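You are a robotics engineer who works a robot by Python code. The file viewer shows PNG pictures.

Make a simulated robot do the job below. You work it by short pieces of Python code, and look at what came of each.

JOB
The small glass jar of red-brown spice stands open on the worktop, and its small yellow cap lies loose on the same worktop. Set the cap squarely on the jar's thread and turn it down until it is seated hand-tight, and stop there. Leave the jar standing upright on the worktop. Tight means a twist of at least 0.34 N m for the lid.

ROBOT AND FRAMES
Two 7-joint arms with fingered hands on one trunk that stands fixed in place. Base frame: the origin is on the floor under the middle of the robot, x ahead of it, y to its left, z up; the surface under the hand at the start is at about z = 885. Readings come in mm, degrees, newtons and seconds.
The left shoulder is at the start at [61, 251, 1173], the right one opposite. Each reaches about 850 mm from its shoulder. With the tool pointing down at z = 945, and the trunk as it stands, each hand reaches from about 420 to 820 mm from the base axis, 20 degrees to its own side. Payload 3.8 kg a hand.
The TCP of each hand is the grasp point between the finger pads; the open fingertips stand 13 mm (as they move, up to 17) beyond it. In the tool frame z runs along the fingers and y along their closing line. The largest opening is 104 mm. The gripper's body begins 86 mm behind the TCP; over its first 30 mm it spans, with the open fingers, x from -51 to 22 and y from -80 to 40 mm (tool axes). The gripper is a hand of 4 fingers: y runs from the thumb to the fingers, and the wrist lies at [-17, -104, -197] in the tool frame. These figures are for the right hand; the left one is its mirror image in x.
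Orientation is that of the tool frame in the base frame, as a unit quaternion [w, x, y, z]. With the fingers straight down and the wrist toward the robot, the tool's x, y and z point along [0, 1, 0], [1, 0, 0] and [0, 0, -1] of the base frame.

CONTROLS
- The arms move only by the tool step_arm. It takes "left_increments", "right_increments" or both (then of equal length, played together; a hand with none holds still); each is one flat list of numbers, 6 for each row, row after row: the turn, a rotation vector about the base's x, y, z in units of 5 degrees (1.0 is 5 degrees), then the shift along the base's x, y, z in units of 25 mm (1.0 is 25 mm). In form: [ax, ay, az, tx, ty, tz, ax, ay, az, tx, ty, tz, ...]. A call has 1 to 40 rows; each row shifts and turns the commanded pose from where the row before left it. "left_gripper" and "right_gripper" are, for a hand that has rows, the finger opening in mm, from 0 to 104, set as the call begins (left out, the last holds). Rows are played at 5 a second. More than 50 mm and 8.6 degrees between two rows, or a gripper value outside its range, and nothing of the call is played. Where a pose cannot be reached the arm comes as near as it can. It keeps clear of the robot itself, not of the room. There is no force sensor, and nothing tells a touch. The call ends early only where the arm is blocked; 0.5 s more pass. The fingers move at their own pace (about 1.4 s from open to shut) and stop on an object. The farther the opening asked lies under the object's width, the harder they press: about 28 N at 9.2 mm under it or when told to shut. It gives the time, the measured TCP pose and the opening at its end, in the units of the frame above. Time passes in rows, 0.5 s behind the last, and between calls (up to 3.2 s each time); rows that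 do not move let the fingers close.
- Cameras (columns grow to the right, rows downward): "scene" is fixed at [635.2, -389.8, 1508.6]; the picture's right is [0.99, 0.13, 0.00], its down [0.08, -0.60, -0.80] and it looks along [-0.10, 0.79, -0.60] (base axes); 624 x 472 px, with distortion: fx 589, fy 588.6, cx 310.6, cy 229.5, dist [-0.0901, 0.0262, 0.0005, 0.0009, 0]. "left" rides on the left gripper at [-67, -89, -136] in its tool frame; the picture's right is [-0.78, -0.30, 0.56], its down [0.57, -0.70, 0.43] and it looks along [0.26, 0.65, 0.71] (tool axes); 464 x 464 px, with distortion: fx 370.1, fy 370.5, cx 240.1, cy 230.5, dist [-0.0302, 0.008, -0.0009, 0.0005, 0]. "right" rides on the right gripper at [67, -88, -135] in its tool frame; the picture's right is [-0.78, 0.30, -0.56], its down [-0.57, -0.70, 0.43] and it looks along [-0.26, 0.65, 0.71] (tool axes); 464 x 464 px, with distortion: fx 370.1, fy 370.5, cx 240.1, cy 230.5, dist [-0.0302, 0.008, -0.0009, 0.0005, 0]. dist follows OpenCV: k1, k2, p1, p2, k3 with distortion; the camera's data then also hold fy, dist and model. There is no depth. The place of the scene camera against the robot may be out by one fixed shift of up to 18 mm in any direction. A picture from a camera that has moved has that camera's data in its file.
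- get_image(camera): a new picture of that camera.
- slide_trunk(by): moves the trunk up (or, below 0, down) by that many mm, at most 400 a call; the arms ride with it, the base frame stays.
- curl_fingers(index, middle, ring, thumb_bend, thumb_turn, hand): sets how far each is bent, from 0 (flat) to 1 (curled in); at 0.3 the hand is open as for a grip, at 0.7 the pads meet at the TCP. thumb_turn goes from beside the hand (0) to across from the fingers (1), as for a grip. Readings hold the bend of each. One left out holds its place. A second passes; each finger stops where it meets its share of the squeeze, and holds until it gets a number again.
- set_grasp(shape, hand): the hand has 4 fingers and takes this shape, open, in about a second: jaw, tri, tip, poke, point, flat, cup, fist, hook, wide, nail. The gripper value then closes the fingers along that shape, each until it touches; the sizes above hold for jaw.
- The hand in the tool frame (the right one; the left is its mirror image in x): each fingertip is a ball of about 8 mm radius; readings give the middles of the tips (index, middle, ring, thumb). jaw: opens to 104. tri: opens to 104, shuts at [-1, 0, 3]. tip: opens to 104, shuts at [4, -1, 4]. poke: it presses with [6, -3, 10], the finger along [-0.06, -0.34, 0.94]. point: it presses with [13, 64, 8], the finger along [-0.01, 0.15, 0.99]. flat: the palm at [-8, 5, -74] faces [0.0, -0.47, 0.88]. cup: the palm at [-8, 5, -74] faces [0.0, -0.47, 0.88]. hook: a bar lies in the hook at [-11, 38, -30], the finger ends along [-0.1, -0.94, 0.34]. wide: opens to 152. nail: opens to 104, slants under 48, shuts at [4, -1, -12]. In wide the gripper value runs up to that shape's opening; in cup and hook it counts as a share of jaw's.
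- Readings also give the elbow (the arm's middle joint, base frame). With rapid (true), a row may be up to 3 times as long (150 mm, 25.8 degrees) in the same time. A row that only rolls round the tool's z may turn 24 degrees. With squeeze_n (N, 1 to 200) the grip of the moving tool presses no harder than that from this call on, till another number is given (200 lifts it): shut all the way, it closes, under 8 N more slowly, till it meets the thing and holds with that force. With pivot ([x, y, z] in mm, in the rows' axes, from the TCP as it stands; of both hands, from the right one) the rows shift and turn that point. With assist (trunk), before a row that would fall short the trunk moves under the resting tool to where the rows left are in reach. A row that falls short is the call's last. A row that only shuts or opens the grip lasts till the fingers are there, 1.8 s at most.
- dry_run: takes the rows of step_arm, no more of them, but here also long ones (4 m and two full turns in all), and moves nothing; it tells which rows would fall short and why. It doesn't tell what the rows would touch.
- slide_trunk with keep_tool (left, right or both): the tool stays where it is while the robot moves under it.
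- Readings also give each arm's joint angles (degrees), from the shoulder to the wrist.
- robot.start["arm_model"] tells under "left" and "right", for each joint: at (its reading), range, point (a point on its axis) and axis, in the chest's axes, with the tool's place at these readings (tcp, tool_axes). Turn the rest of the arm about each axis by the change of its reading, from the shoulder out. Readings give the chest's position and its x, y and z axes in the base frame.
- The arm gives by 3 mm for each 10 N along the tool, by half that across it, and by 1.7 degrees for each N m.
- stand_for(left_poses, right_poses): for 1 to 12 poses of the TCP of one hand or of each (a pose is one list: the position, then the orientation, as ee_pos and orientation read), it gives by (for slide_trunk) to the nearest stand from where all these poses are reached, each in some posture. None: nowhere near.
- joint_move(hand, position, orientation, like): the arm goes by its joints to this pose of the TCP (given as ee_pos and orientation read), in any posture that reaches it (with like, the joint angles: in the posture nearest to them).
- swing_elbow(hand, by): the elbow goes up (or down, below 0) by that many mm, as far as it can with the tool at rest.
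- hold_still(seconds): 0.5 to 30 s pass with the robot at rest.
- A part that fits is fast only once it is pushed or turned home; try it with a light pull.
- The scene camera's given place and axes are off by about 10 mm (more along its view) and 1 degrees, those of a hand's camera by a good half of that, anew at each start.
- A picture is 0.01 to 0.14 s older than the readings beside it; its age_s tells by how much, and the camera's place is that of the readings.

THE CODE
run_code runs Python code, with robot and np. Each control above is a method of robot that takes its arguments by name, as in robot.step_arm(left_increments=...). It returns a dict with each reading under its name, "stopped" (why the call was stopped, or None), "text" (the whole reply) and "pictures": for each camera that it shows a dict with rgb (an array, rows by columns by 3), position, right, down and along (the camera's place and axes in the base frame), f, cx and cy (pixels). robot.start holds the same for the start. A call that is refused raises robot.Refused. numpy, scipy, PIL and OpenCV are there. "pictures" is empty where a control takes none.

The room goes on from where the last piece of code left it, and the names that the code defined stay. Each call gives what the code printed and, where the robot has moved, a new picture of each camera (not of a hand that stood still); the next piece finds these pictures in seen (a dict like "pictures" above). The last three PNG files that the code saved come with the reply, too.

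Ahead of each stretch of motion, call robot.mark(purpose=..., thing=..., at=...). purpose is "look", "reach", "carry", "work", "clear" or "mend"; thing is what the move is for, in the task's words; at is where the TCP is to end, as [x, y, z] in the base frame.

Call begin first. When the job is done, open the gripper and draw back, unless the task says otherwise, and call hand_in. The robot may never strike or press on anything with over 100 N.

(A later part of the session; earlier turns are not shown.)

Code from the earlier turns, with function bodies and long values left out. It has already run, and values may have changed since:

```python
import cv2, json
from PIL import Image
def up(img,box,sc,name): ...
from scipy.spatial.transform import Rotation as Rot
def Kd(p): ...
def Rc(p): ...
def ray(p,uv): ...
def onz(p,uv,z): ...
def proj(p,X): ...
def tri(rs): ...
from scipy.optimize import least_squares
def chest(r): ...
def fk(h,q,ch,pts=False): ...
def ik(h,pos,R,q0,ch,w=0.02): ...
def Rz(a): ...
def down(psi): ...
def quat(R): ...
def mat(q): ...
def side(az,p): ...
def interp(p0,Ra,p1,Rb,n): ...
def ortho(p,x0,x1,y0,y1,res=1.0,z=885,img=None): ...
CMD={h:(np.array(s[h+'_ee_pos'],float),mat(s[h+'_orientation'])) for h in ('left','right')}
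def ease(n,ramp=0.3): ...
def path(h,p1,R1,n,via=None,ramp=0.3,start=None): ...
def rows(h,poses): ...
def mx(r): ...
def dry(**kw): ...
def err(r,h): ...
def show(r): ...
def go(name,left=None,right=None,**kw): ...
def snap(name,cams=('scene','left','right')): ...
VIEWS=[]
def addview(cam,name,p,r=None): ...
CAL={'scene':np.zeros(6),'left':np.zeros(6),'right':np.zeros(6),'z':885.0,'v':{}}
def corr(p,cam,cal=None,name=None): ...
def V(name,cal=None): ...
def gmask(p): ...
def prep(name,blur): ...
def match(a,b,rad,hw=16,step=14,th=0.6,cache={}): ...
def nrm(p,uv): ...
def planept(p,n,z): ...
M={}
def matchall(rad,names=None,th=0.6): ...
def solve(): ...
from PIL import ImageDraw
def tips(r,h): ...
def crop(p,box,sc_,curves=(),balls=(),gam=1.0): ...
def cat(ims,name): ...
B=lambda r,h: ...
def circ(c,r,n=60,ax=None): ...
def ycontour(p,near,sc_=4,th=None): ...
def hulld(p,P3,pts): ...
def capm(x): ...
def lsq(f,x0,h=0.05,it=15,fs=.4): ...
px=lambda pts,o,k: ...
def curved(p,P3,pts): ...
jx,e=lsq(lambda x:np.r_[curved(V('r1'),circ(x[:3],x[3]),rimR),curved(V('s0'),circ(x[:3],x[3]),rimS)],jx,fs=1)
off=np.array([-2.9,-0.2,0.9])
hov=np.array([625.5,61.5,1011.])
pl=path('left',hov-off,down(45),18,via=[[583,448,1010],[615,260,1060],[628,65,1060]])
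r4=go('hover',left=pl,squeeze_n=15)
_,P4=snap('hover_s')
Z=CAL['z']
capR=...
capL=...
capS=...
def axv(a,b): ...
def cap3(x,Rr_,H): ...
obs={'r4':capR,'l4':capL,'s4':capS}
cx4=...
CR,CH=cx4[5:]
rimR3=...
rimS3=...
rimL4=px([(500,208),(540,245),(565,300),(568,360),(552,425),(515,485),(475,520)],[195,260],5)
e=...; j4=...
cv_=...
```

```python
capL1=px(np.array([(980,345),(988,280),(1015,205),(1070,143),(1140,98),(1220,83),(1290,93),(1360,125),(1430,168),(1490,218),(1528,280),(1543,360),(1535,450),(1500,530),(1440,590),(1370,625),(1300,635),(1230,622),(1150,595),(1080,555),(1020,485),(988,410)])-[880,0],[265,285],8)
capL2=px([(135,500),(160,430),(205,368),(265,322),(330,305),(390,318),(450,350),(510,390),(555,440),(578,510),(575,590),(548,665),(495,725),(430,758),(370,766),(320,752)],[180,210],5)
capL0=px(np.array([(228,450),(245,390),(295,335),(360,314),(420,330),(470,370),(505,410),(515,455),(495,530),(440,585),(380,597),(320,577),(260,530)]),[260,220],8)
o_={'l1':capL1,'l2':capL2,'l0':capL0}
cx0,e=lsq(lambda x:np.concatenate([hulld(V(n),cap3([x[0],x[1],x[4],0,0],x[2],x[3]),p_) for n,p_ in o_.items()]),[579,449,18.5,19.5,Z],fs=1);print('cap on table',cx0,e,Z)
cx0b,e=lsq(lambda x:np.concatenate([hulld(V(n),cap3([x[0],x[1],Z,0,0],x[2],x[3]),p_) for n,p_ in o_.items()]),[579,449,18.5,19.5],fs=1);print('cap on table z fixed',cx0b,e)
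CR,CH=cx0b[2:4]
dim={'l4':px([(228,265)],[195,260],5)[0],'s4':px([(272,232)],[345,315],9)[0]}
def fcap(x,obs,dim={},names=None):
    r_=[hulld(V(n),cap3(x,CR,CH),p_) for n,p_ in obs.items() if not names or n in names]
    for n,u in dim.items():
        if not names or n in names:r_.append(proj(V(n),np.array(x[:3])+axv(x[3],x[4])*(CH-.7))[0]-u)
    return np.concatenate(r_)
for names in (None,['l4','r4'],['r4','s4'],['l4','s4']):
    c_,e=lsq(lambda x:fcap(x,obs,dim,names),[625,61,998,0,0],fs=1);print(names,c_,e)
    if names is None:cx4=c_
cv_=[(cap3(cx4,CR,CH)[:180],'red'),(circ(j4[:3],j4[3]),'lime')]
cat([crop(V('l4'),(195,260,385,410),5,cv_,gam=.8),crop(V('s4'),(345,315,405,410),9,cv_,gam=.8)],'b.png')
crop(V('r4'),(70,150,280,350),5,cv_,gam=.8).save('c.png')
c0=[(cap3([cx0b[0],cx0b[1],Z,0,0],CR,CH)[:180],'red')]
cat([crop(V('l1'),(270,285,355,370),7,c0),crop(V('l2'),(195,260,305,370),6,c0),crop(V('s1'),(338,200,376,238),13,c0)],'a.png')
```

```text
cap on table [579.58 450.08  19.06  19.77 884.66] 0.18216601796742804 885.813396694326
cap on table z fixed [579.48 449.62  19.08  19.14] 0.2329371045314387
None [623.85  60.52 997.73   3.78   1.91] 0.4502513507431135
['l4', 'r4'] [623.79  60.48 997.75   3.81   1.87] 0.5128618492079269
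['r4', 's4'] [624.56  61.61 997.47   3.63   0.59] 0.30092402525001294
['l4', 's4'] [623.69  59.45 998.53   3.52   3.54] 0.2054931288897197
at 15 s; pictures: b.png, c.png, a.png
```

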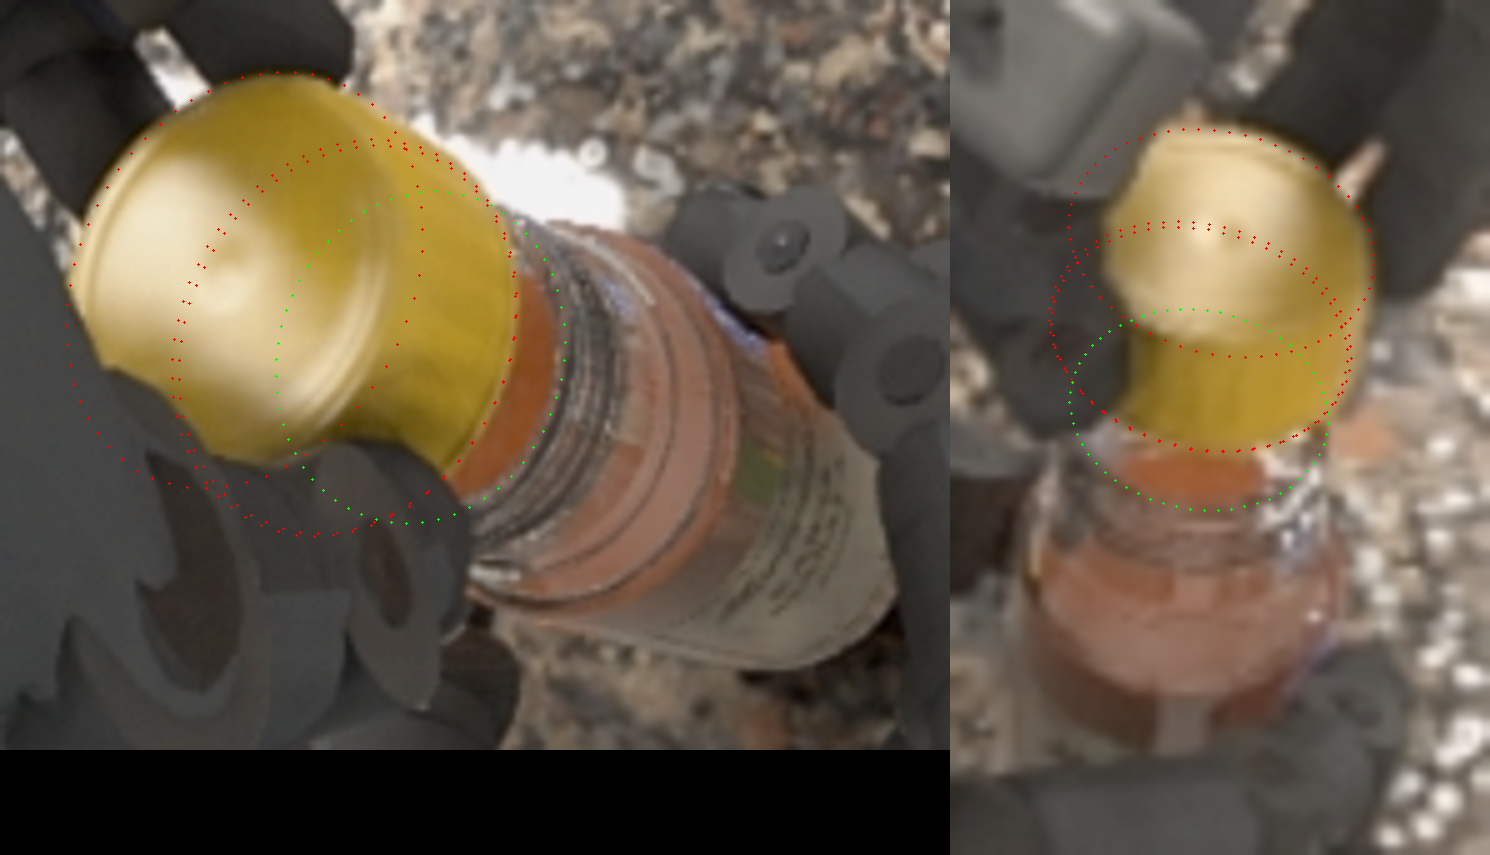

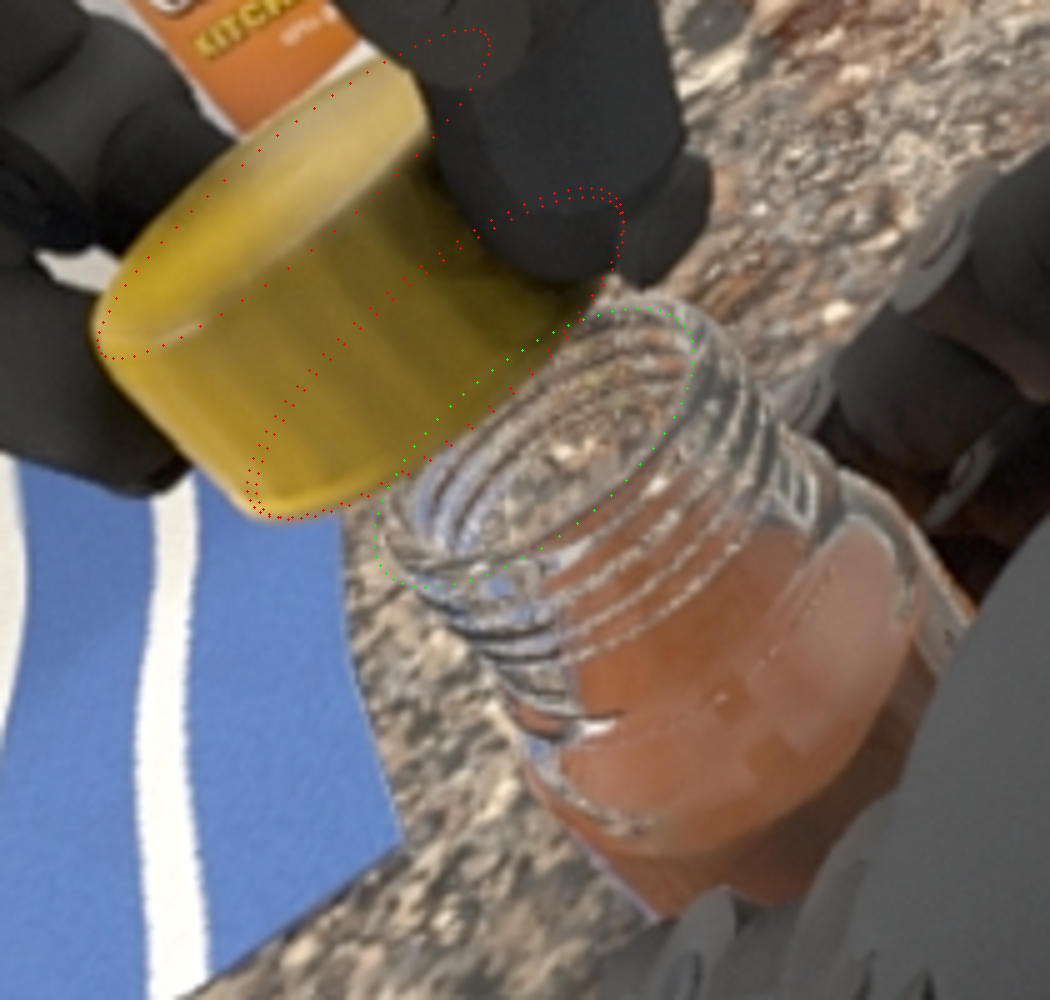

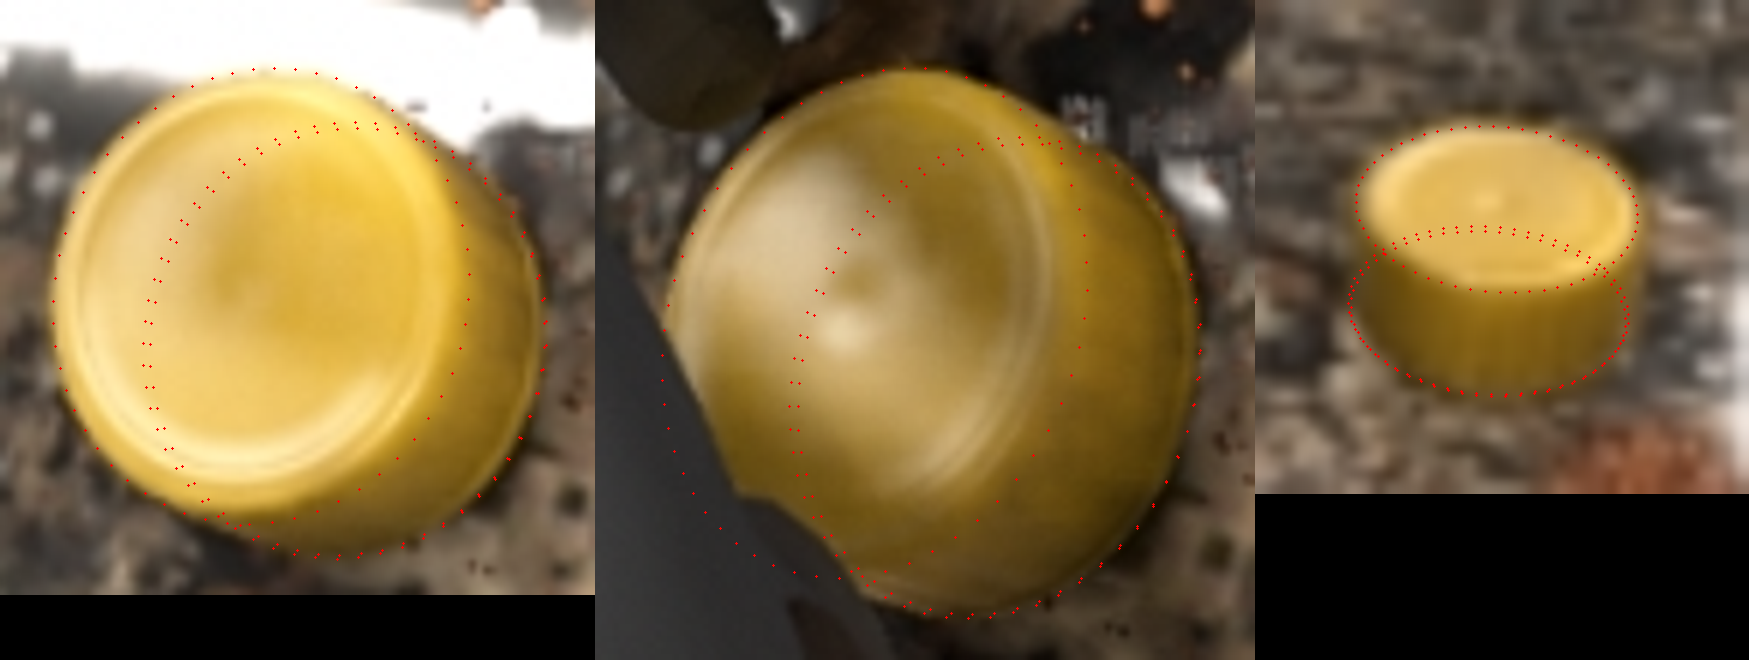

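```python
off=np.array([-2.7,0.4,0.9])
ptrue=CMD['left'][0]+off
ct=down(45).T@(np.array([623.9,60.7,997.7])-ptrue);print('cap bottom in tool',ct)
Rfix=Rot.align_vectors([axv(-0.3,0)],[axv(3.4,1.4)])[0].as_matrix()
AX=np.array([624.9,59.5])
def cappose(psi,zb,Rf=None,c=None,ax=None):
    R=Rz(psi-45)@(Rfix if Rf is None else Rf)@down(45)
    return np.r_[AX if ax is None else ax,zb]-R@(ct if c is None else c)-off,R
pa,Ra=cappose(45,990)
pl=path('left',pa,Ra,3,ramp=0.01)+[cappose(45,z) for z in (986.5,983.5,981.5)]
dry(left=pl)
robot.mark(purpose='carry',thing="set the yellow cap on the jar's neck",at=[float(v) for v in pl[-1][0]+off])
r5=go('enter',left=pl)
_,P5=snap('enter_s')
```

```text
cap bottom in tool [ 0.28 -2.26 13.3 ]
{'left_increments': (np.float64(1.3), np.float64(3.5))}
every row is in reach
left fingertips at the last pose, as now bent (base frame): [[648.0, 69.0, 993.0], [633.0, 83.0, 993.0], [598.0, 76.0, 1058.0], [608.0, 41.0, 992.0]]
t 16.9 stopped None chest [44.7, -0.3, 1175.2]
left [626.4, 59.8, 997.6] err [-2.14, -0.37, 3.58] [0.01, -0.1, -0.19] open 29.4 tips [[-8.3, 22.2, 4.3], [10.8, 20.3, 3.9], [30.2, -3.3, -64.1], [0.2, -26.0, 2.9]] q [98.0, 6.7, -89.6, 74.7, 52.3, -104.2, 108.1] elbow [384.0, 256.1, 1185.0]
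right [629.1, 58.0, 937.0] err [-1.05, -2.55, 1.65] [0.14, -0.36, 0.13] open 30.5 tips [[9.0, 20.4, 4.3], [-10.7, 23.4, 2.7], [-29.6, -4.9, -64.0], [-0.4, -27.4, 2.7]] q [44.7, 4.5, -57.8, 93.0, -23.9, -67.8, 134.9] elbow [274.9, -254.7, 930.5]
at 17 s; pictures: scene, left
```

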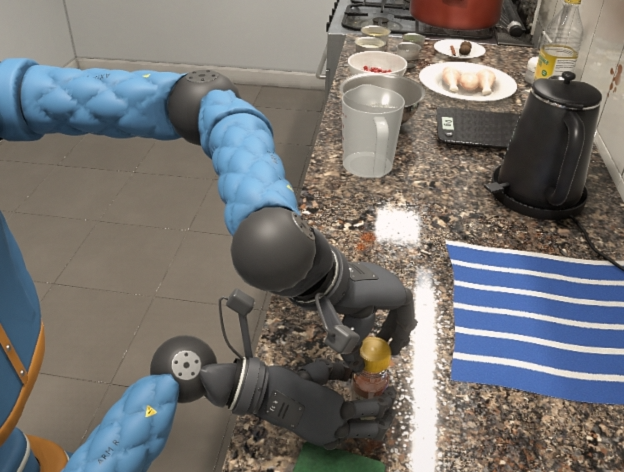

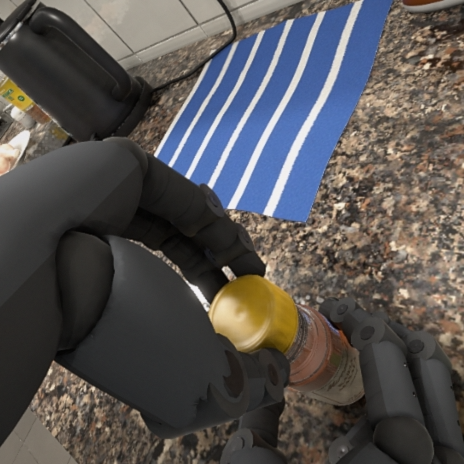

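```python
def locate(name,cam,p,r,refs):
    # pose of one picture against fixed reference views
    VIEWS[:]=[v for v in VIEWS if v['name']!=name];addview(cam,name,p,r);CAL['v'][name]=np.zeros(6)
    PR={n:PREP.setdefault(n,None) or PREP.__setitem__(n,prep(n,1.0)) or PREP[n] for n in refs}
    for rad in (7,3):
        a=prep(name,1.0);W=[];N=[]
        for n in refs:
            m=match(PR[n],a,rad,step=10,th=0.65)
            if m is None:continue
            W.append(planept(V(n),nrm(V(n),m[0]),CAL['z']));N.append(m[1])
        W=np.vstack(W);N=np.vstack(N)
        def f(d):
            CAL['v'][name]=d;return np.r_[(proj(V(name),W)-N).ravel()/0.25,d/[1,1,1,.15,.15,.15]]
        o=least_squares(f,CAL['v'][name].copy(),loss='soft_l1');CAL['v'][name]=o.x
    print(name,len(W),'d',o.x,'res px',np.median(np.abs(o.fun[:-6]))*.25)
PREP={}
MNT={'left':(np.array([-66.5,-88.7,-136.5]),np.array([[-0.776,-0.297,0.5563],[0.573,-0.701,0.4245],[0.264,0.648,0.7145]]).T),
     'right':(np.array([67.3,-88.0,-136.3]),np.array([[-0.776,0.297,-0.5563],[-0.573,-0.701,0.4245],[-0.264,0.648,0.7145]]).T)}
def toolpose(name):
    v=[v for v in VIEWS if v['name']==name][0];h=v['cam'];p=V(name)
    U,_,Vt=np.linalg.svd(MNT[h][1]);Rm=U@Vt
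    Rx=Rm@Rot.from_rotvec(np.radians(CAL[h][3:])).as_matrix();tx=MNT[h][0]+Rm@CAL[h][:3]
    R=Rc(p)@Rx.T;return p['position']-R@tx,R
def dpose(a,b): return a[0]-b[0],np.degrees(Rot.from_matrix(a[1]@b[1].T).as_rotvec())
locate('l4b','left',P4['left'],r4,['s0','r0','r1','l0'])
locate('l5','left',P5['left'],r5,['s0','r0','r1','l0','l4'])
locate('r4b','right',P4['right'],r4,['s0','r0','r1','r3'])
locate('r5','right',P5['right'],r5,['s0','r0','r1','r3'])
addview('scene','s5',P5['scene'])
print('l4',dpose(toolpose('l4b'),(hov-np.array([-2.9,-0.2,0.9]),down(45))),'l5',dpose(toolpose('l5'),CMD['left']))
print('r4',dpose(toolpose('r4b'),CMD['right']),'r5',dpose(toolpose('r5'),CMD['right']),'r3',dpose(toolpose('r3'),CMD['right']),'r2',dpose(toolpose('r2'),CMD['right']))
cv_=[(cap3([AX[0],AX[1],981.5,0,0],CR,CH)[:180],'red'),(circ(j4[:3],j4[3]),'lime')]
cat([crop(V('l5'),(195,260,385,410),5,cv_,gam=.8),crop(V('s5'),(345,315,405,410),9,cv_,gam=.8)],'b.png')
crop(V('r5'),(90,160,280,350),6,cv_,gam=.8).save('c.png')
```

```text
l4b 756 d [-0.35  0.23 -0.79 -0.03  0.    0.03] res px 0.04876341203532775
l5 1077 d [ 0.05  0.03  0.25  0.05  0.07 -0.08] res px 0.041557872223904724
r4b 1008 d [ 0.03 -0.09 -0.15  0.07  0.    0.01] res px 0.045402609632688495
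r5 787 d [ 0.12 -0.13 -0.23  0.08  0.01  0.03] res px 0.03659294739711072
l4 (array([-3.03, -0.82,  2.46]), array([ 0.05,  0.04, -0.11])) l5 (array([-2.74, -0.01,  5.5 ]), array([ 0.02, -0.14, -0.11]))
r4 (array([ 0.1 , -1.85,  2.27]), array([-0.01, -0.22,  0.06])) r5 (array([ 0.12, -1.84,  2.2 ]), array([-0.  , -0.22,  0.05])) r3 (array([-0.07, -0.83,  2.09]), array([-0.02, -0.2 ,  0.08])) r2 (array([-0.53, -0.74,  2.06]), array([ 0.  , -0.23,  0.1 ]))
at 17 s; pictures: b.png, c.png
```

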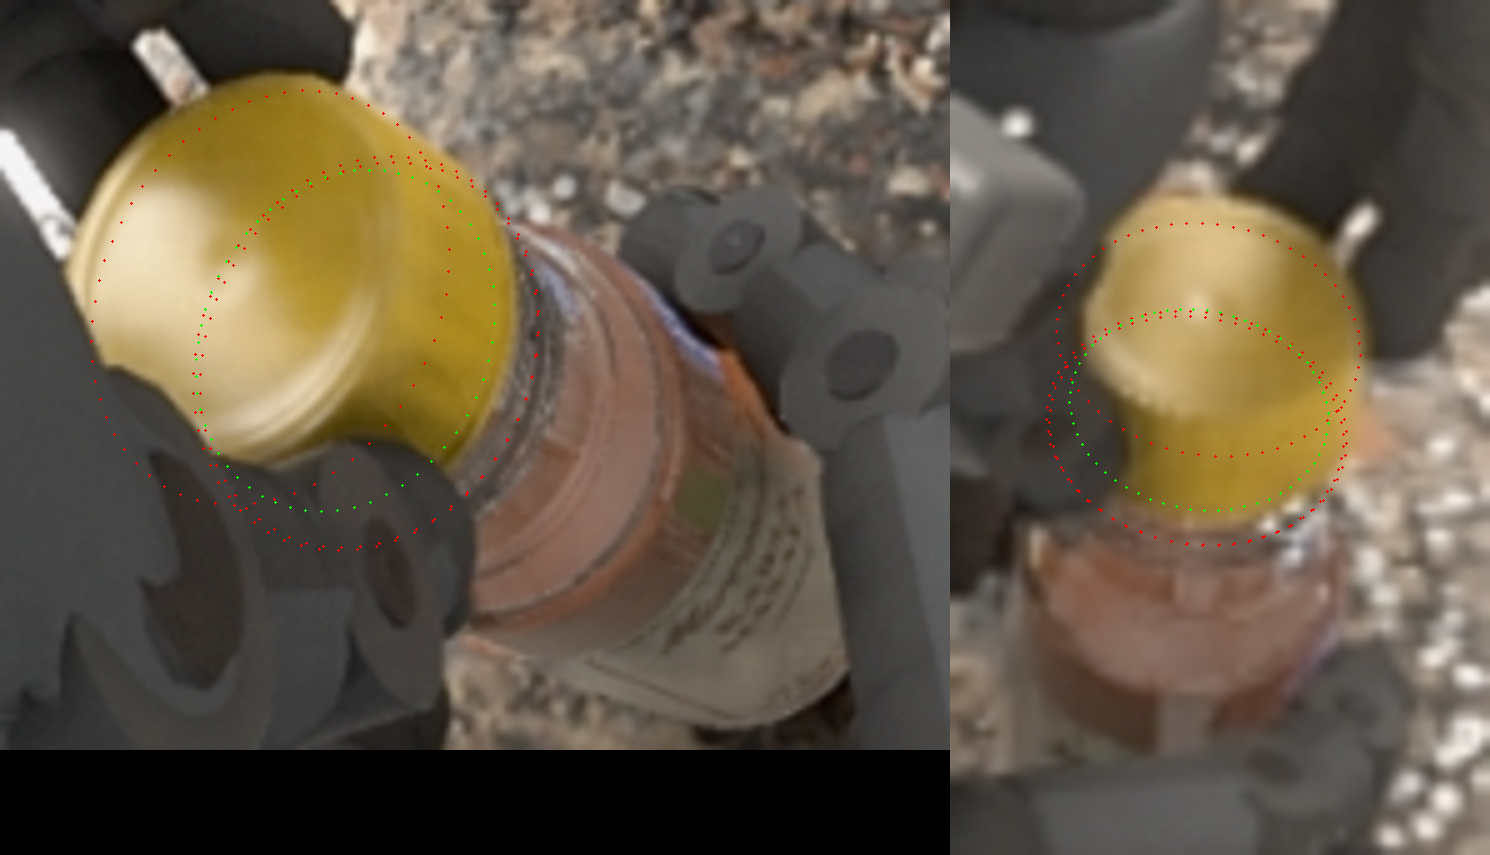

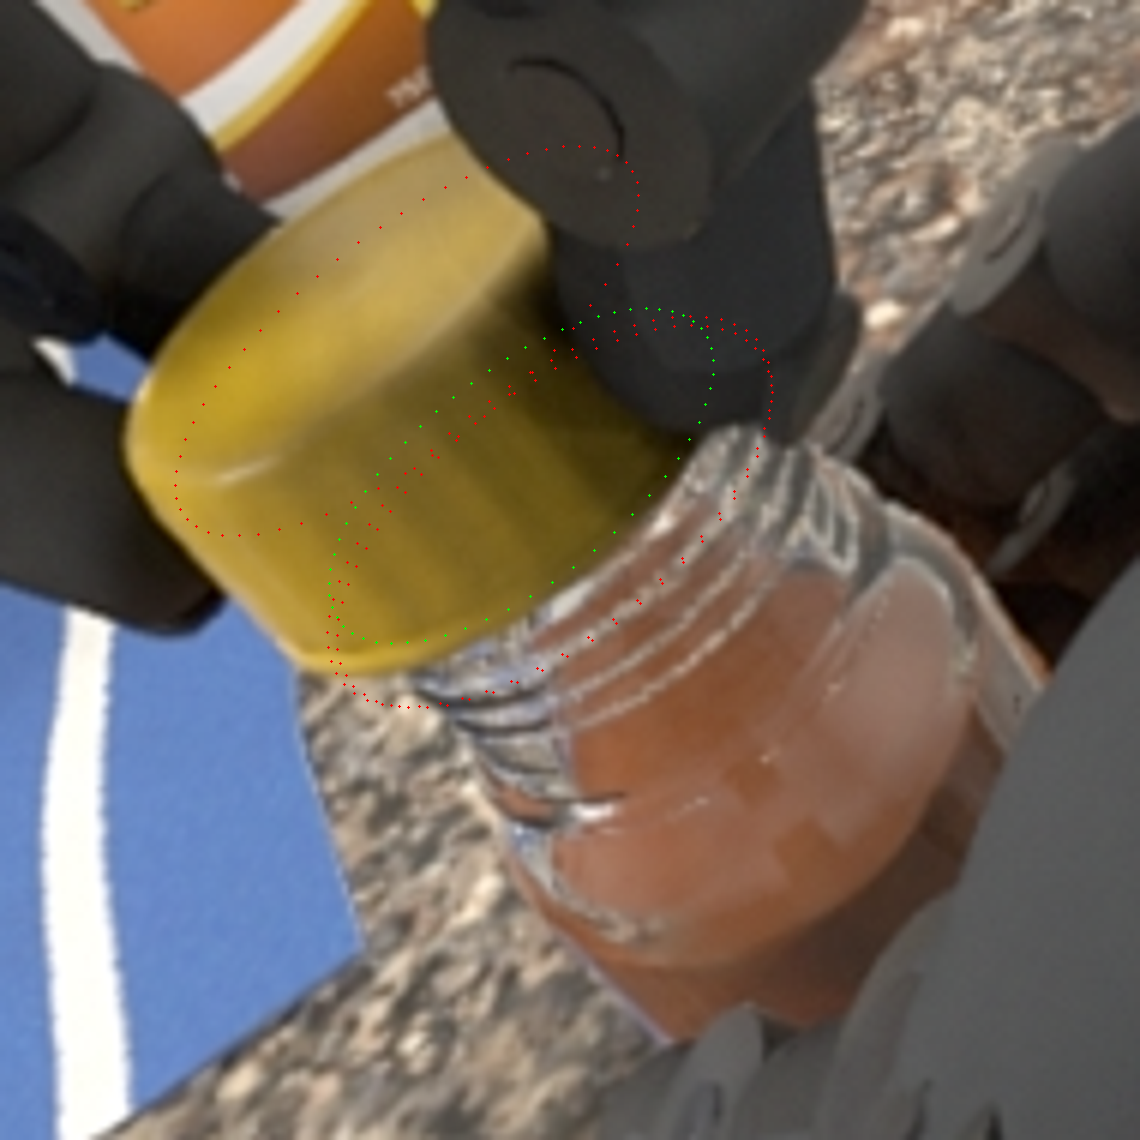

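```python
capR5=px([(445,132),(400,152),(340,187),(280,228),(220,280),(170,340),(138,395),(124,440),(135,490),(180,545),(240,610),(295,660),(350,678),(410,672),(470,650),(530,617),(590,570),(640,522),(685,465)],[90,160],6)
capL5=px([(68,262),(85,205),(118,160),(160,118),(210,84),(260,71),(310,75),(350,90),(400,122),(450,157),(490,197),(512,248),(518,300),(511,360),(492,415),(460,460)],[195,260],5)
capS5=px(np.array([(1170,195),(1230,195),(1290,220),(1335,262),(1361,320),(1364,380),(1353,440),(1325,485),(1270,517),(1215,526),(1160,516),(1115,490)])-[950,0],[345,315],9)
obs5={'r5':capR5,'l5':capL5,'s5':capS5}
for names in (None,['l5','r5'],['r5','s5'],['l5','s5']):
    c_,e=lsq(lambda x:fcap(x,obs5,{},names),[625,61,985,0,0],fs=1);print(names,c_,e)
    if names is None:cx5=c_
obs4={'r4b':capR,'l4b':capL,'s4':capS}
c_,e=lsq(lambda x:fcap(x,obs4),[625,61,998,0,0],fs=1);print('hover',c_,e)
# rectified views: look at the neck horizontally-aligned
def rect(p,c,w=36,z0=940,z1=1012,res=0.1,gam=.8):
    d=np.r_[c,0]-p['position'];d[2]=0;d/=np.linalg.norm(d);u=np.array([d[1],-d[0],0])
    us=np.arange(-w,w,res);zs=np.arange(z1,z0,-res);U,ZZ=np.meshgrid(us,zs)
    W=np.r_[c,0]+U.reshape(-1,1)*u+ZZ.reshape(-1,1)*[0,0,1]
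    uv=proj(p,W).astype(np.float32).reshape(U.shape+(2,))
    a=cv2.remap(np.asarray(p['rgb']),uv[...,0],uv[...,1],cv2.INTER_CUBIC);a=(255*(a/255.)**gam).astype(np.uint8)
    im=Image.fromarray(a);dr=ImageDraw.Draw(im)
    for k in range(-30,31,5):
        for z in range(int(np.ceil(z0/5)*5),z1,5):
            x,y=(k+w)/res,(z1-z)/res;r_=2 if (k==0 or z==985) else 1
            dr.ellipse([x-r_,y-r_,x+r_,y+r_],fill='red' if (k==0 or z==985) else 'cyan')
    print('u axis',u)
    return im
cat([rect(V('r3'),AX),rect(V('r5'),AX)],'a.png')
cat([rect(V('l4b'),AX,z0=915,z1=1030),rect(V('l5'),AX,z0=915,z1=1030)],'b.png')
cat([rect(V('s4'),AX,z0=920,z1=1030),rect(V('s5'),AX,z0=920,z1=1030)],'c.png')
```

```text
None [625.31  60.56 984.95   1.32  -0.52] 0.3702681890000926
['l5', 'r5'] [625.32  60.57 984.95   1.37  -0.31] 0.5435410494540386
['r5', 's5'] [625.45  60.9  984.94   1.51  -0.13] 0.2444142471800909
['l5', 's5'] [625.73  60.04 985.44  -2.81  -1.56] 0.16270671366472012
hover [623.87  60.64 997.68   3.81   1.64] 0.4572415821169332
u axis [ 0.08 -1.    0.  ]
u axis [ 0.08 -1.    0.  ]
u axis [ 0.99 -0.1   0.  ]
u axis [ 0.98 -0.18  0.  ]
u axis [ 1.   -0.04  0.  ]
u axis [ 1.   -0.04  0.  ]
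at 17 s; pictures: a.png, b.png, c.png
```

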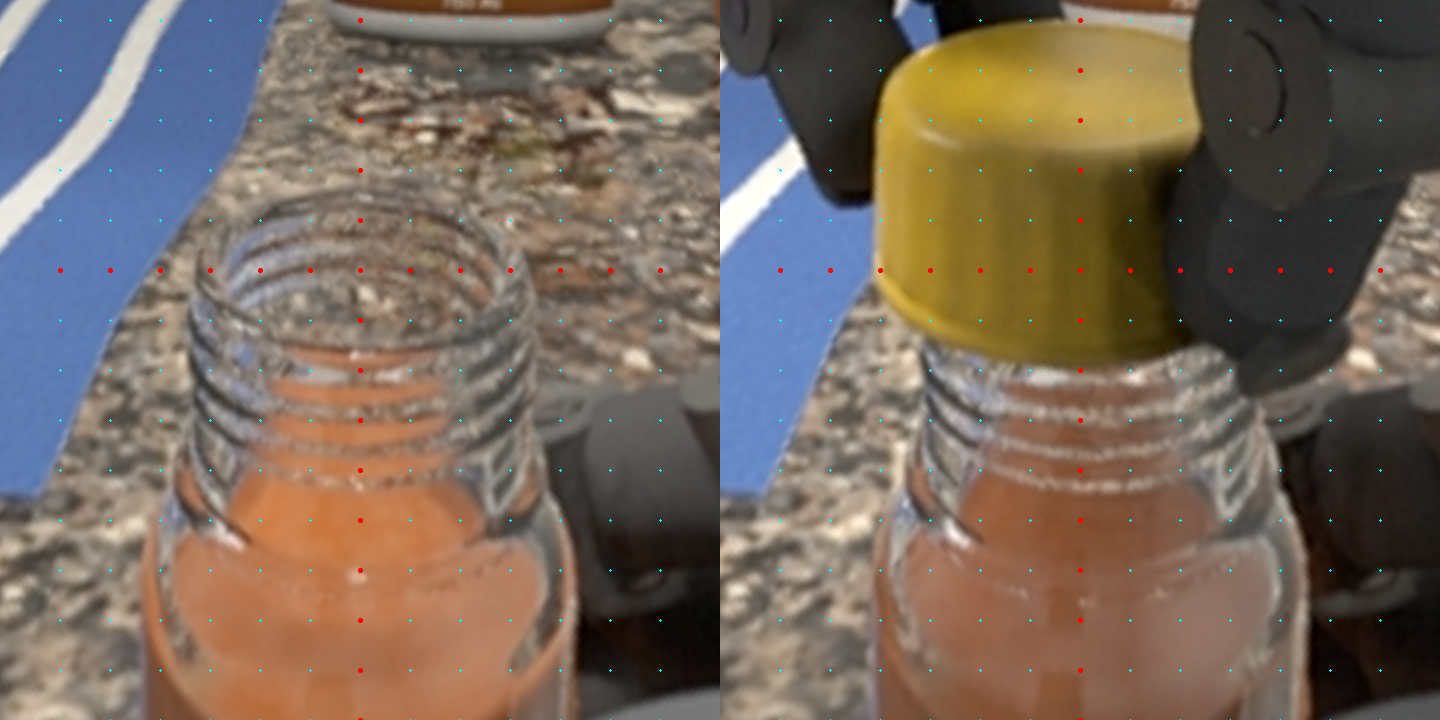

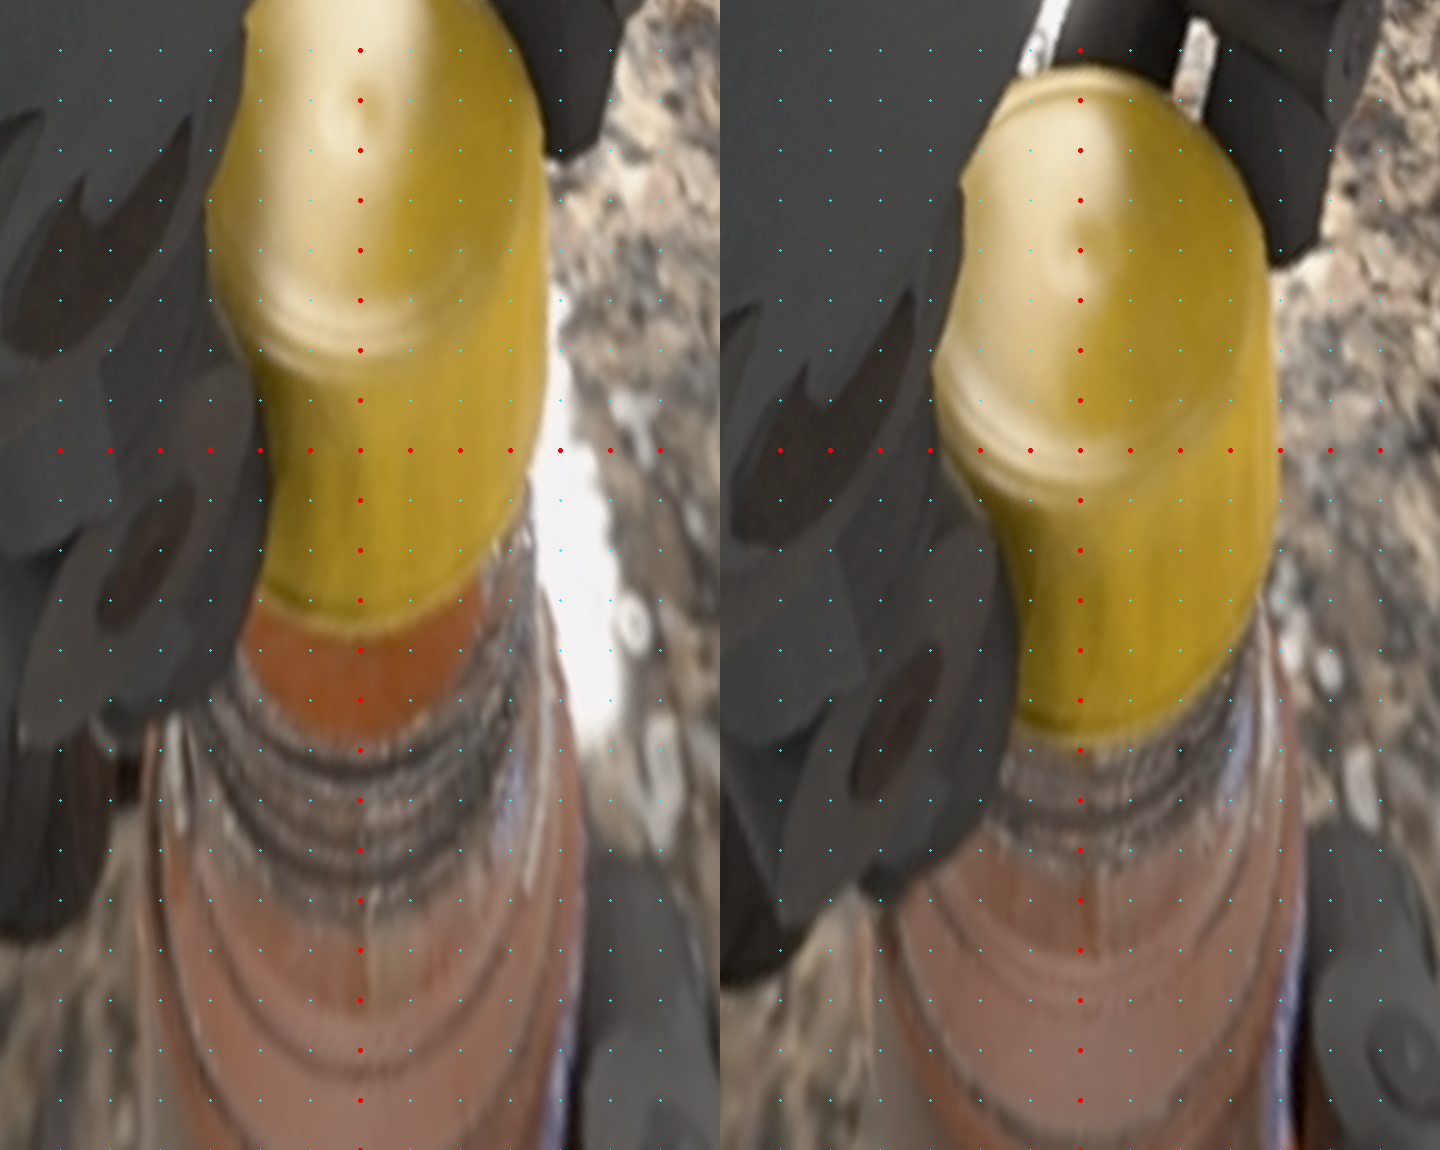

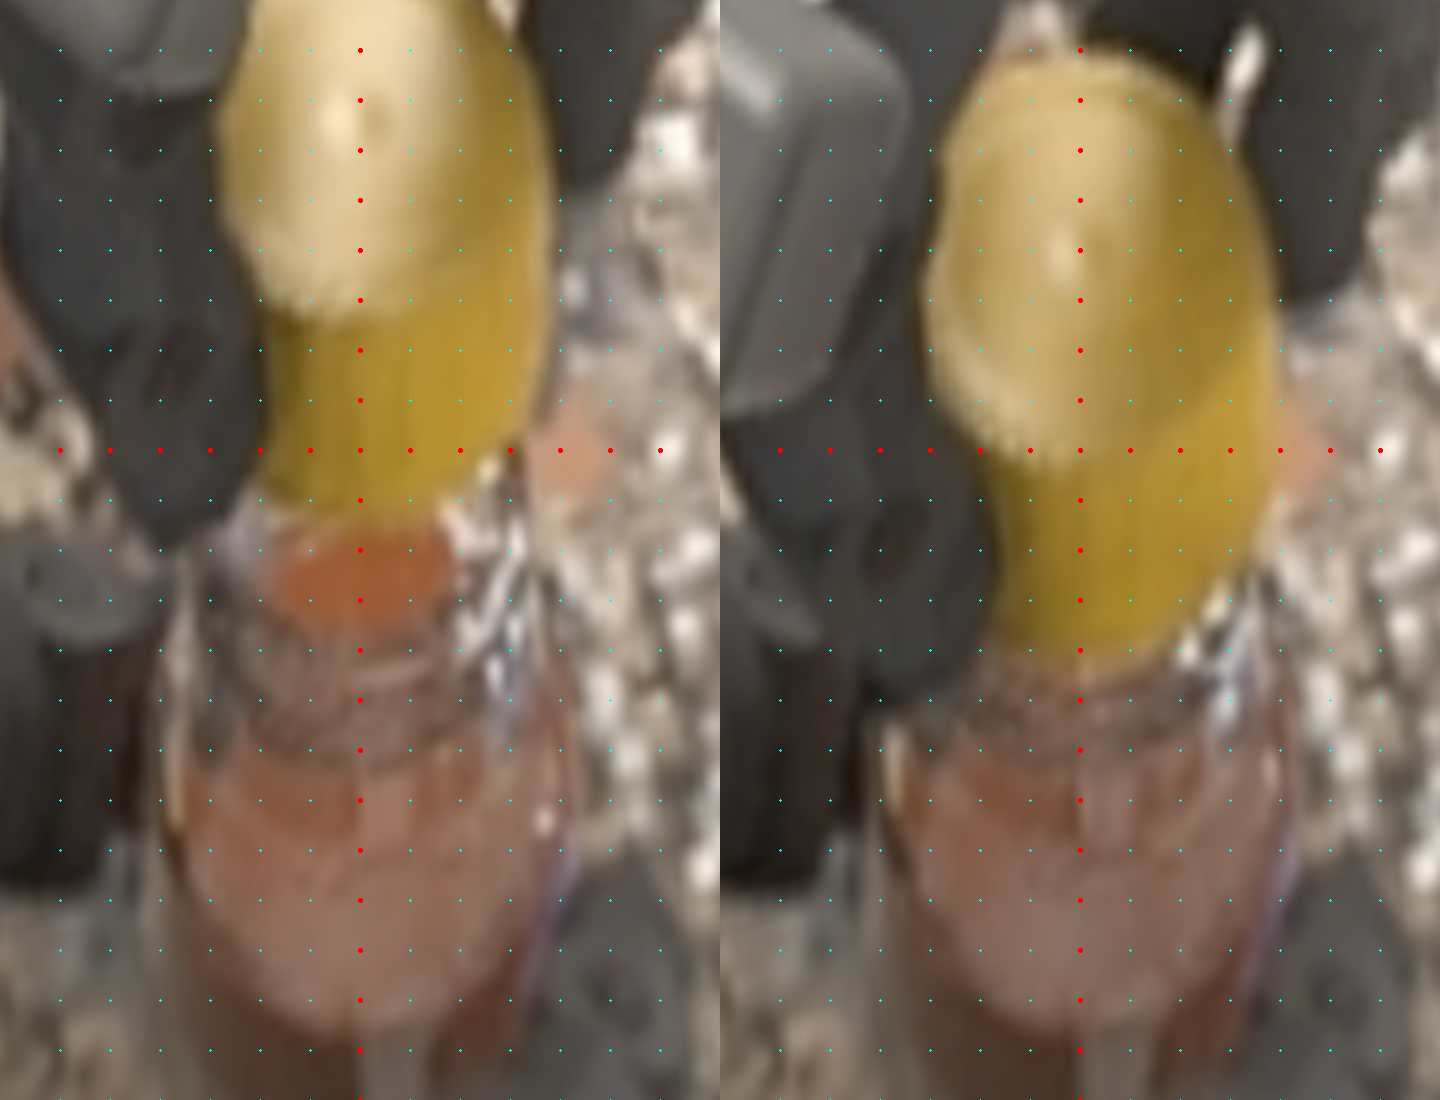

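```python
AXc=AX+np.array([-0.3,-2.3])   # aim used in the commands
AX0=AX.copy()
pl=[cappose(45,984.5,ax=AX0*0.6+AXc*0.4),cappose(45,985.3,ax=AXc),cappose(45,984,ax=AXc),cappose(45,981,ax=AXc),cappose(45,978.5,ax=AXc),cappose(45,977,ax=AXc)]
robot.mark(purpose='carry',thing="centre the yellow cap and set it on the jar's thread",at=[float(v) for v in pl[-1][0]+off])
r6=go('enter2',left=pl)
_,P6=snap('enter2_s')
AXt=np.array([625.2,58.5])
def look(i,r,P,show_=True):
    locate(f'l{i}','left',P['left'],r,['s0','r0','r1','l0','l4','l1'])
    locate(f'r{i}','right',P['right'],r,['s0','r0','r1','r3'])
    addview('scene',f's{i}',P['scene'])
    print('left',dpose(toolpose(f'l{i}'),CMD['left']),'right',dpose(toolpose(f'r{i}'),CMD['right']))
    if show_:cat([rect(V(f'r{i}'),AXt,w=32,z0=935,z1=1015),rect(V(f'l{i}'),AXt,w=30,z0=935,z1=1015),rect(V(f's{i}'),AXt,w=30,z0=935,z1=1015)],'a.png')
look(6,r6,P6)
```

```text
t 18.4 stopped None chest [45.3, -0.4, 1175.0]
left [624.9, 56.9, 991.0] err [-3.34, -0.97, 1.48] [0.05, -0.0, -0.08] open 29.3 tips [[-8.3, 22.2, 4.3], [10.8, 20.3, 3.9], [30.2, -3.3, -64.1], [-0.9, -26.0, 3.0]] q [97.2, 6.2, -89.8, 74.4, 51.8, -104.0, 108.5] elbow [383.2, 256.7, 1179.0]
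right [629.0, 57.8, 937.1] err [-1.15, -2.75, 1.75] [0.14, -0.36, 0.13] open 30.5 tips [[9.0, 20.4, 4.3], [-10.7, 23.4, 2.7], [-29.6, -4.9, -64.0], [-0.4, -27.4, 2.7]] q [44.7, 4.6, -57.8, 93.2, -23.9, -67.9, 134.9] elbow [274.9, -254.7, 930.5]
l6 1101 d [-0.06  0.41 -0.65 -0.03  0.01  0.02] res px 0.04082508707537613
r6 711 d [ 0.04 -0.04 -0.11  0.07  0.01  0.01] res px 0.03215246223480506
left (array([-3.15, -0.23,  1.94]), array([ 0.08, -0.01, -0.13])) right (array([ 0.08, -1.86,  2.27]), array([-0.01, -0.2 ,  0.05]))
u axis [ 0.08 -1.    0.  ]
u axis [ 0.98 -0.18  0.  ]
u axis [ 1.   -0.04  0.  ]
at 18 s; pictures: scene, left, a.png
```

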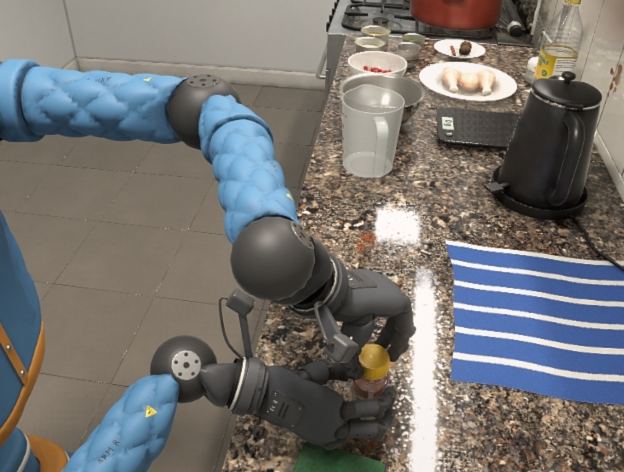

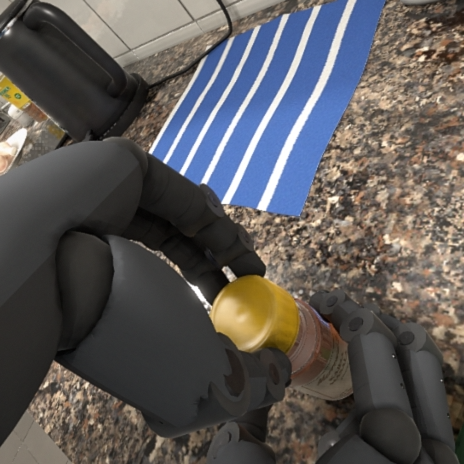

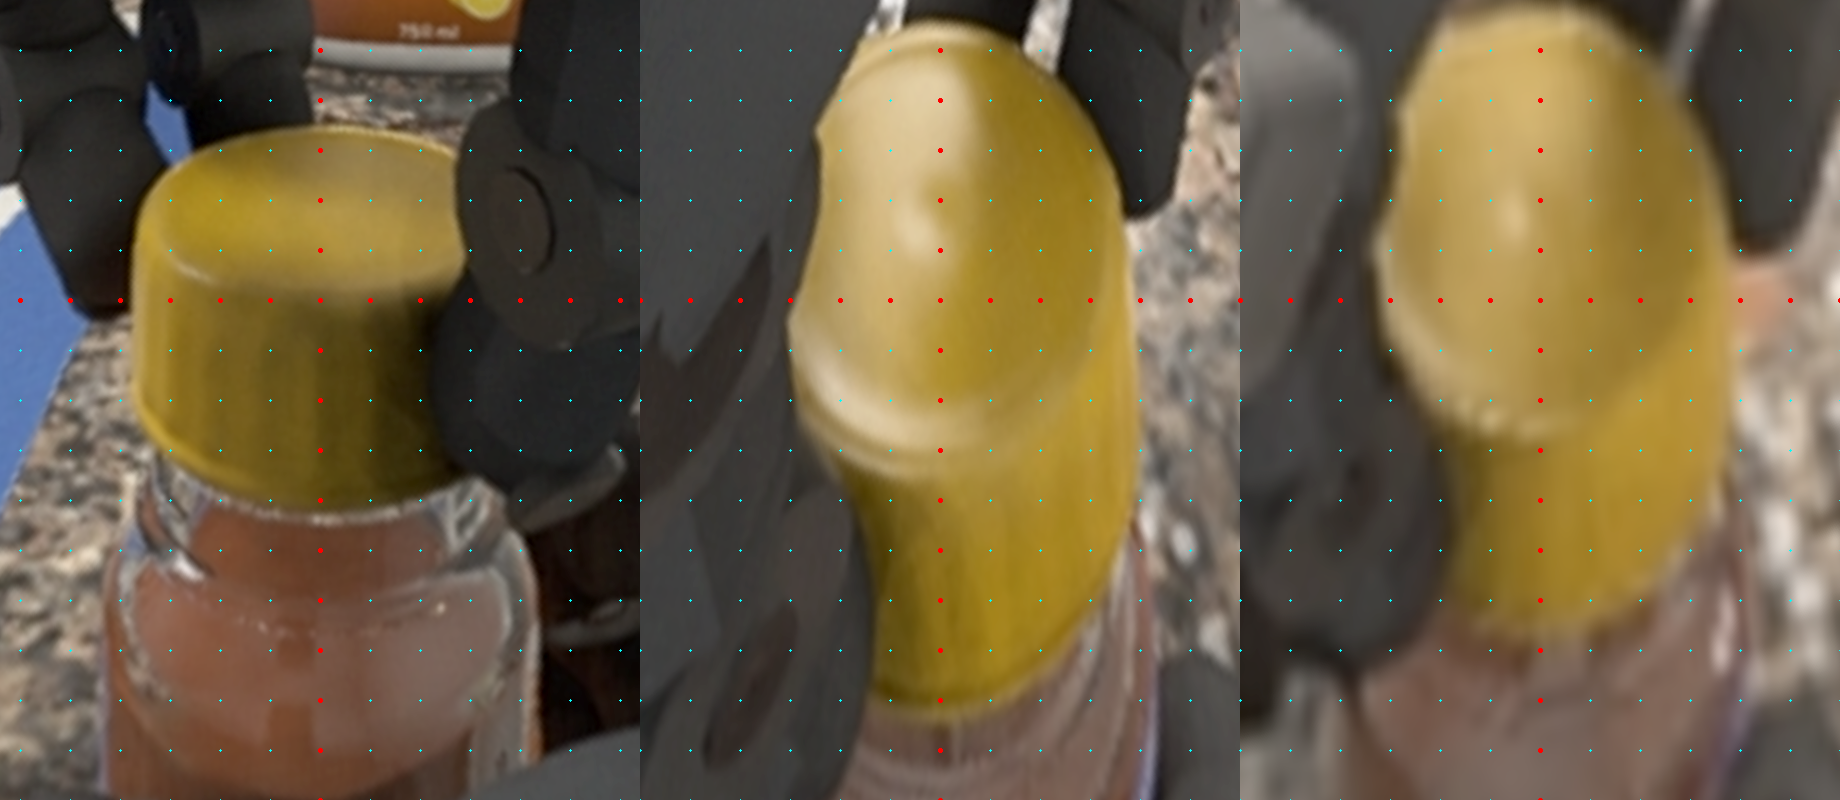

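```python
pl=[cappose(45,z,ax=AXc) for z in (975,972.5,970.7,969.8)]
robot.mark(purpose='carry',thing="set the yellow cap on the jar's thread",at=[float(v) for v in pl[-1][0]+off])
r7=go('seat',left=pl)
_,P7=snap('seat_s')
look(7,r7,P7)
```

```text
t 19.5 stopped None chest [45.1, 0.6, 1175.5]
left [625.3, 58.7, 987.7] err [-2.94, 0.83, 5.38] [0.01, -0.11, -0.08] open 29.2 tips [[-8.3, 22.2, 4.3], [10.8, 20.3, 3.9], [30.2, -3.3, -64.1], [0.1, -25.4, 2.9]] q [96.8, 6.1, -89.9, 74.3, 51.4, -103.8, 108.7] elbow [385.8, 259.6, 1178.3]
right [629.0, 57.6, 937.2] err [-1.15, -2.95, 1.85] [0.05, -0.23, -0.03] open 30.5 tips [[9.0, 20.4, 4.3], [-10.7, 23.4, 2.7], [-29.6, -4.9, -64.0], [-0.4, -27.4, 2.7]] q [44.7, 4.5, -57.8, 93.1, -23.9, -67.9, 134.9] elbow [274.9, -254.7, 930.5]
l7 1094 d [ 0.36 -0.67  1.23 -0.04  0.15 -0.03] res px 0.03992960111594357
r7 728 d [ 0.   -0.07  0.11  0.07  0.01  0.01] res px 0.03257622118093195
left (array([-2.55, -0.39,  5.91]), array([ 0.03, -0.11, -0.03])) right (array([ 0.27, -2.03,  2.27]), array([ 0.03, -0.19, -0.01]))
u axis [ 0.08 -1.    0.  ]
u axis [ 0.98 -0.18  0.  ]
u axis [ 1.   -0.04  0.  ]
at 19 s; pictures: scene, a.png
```

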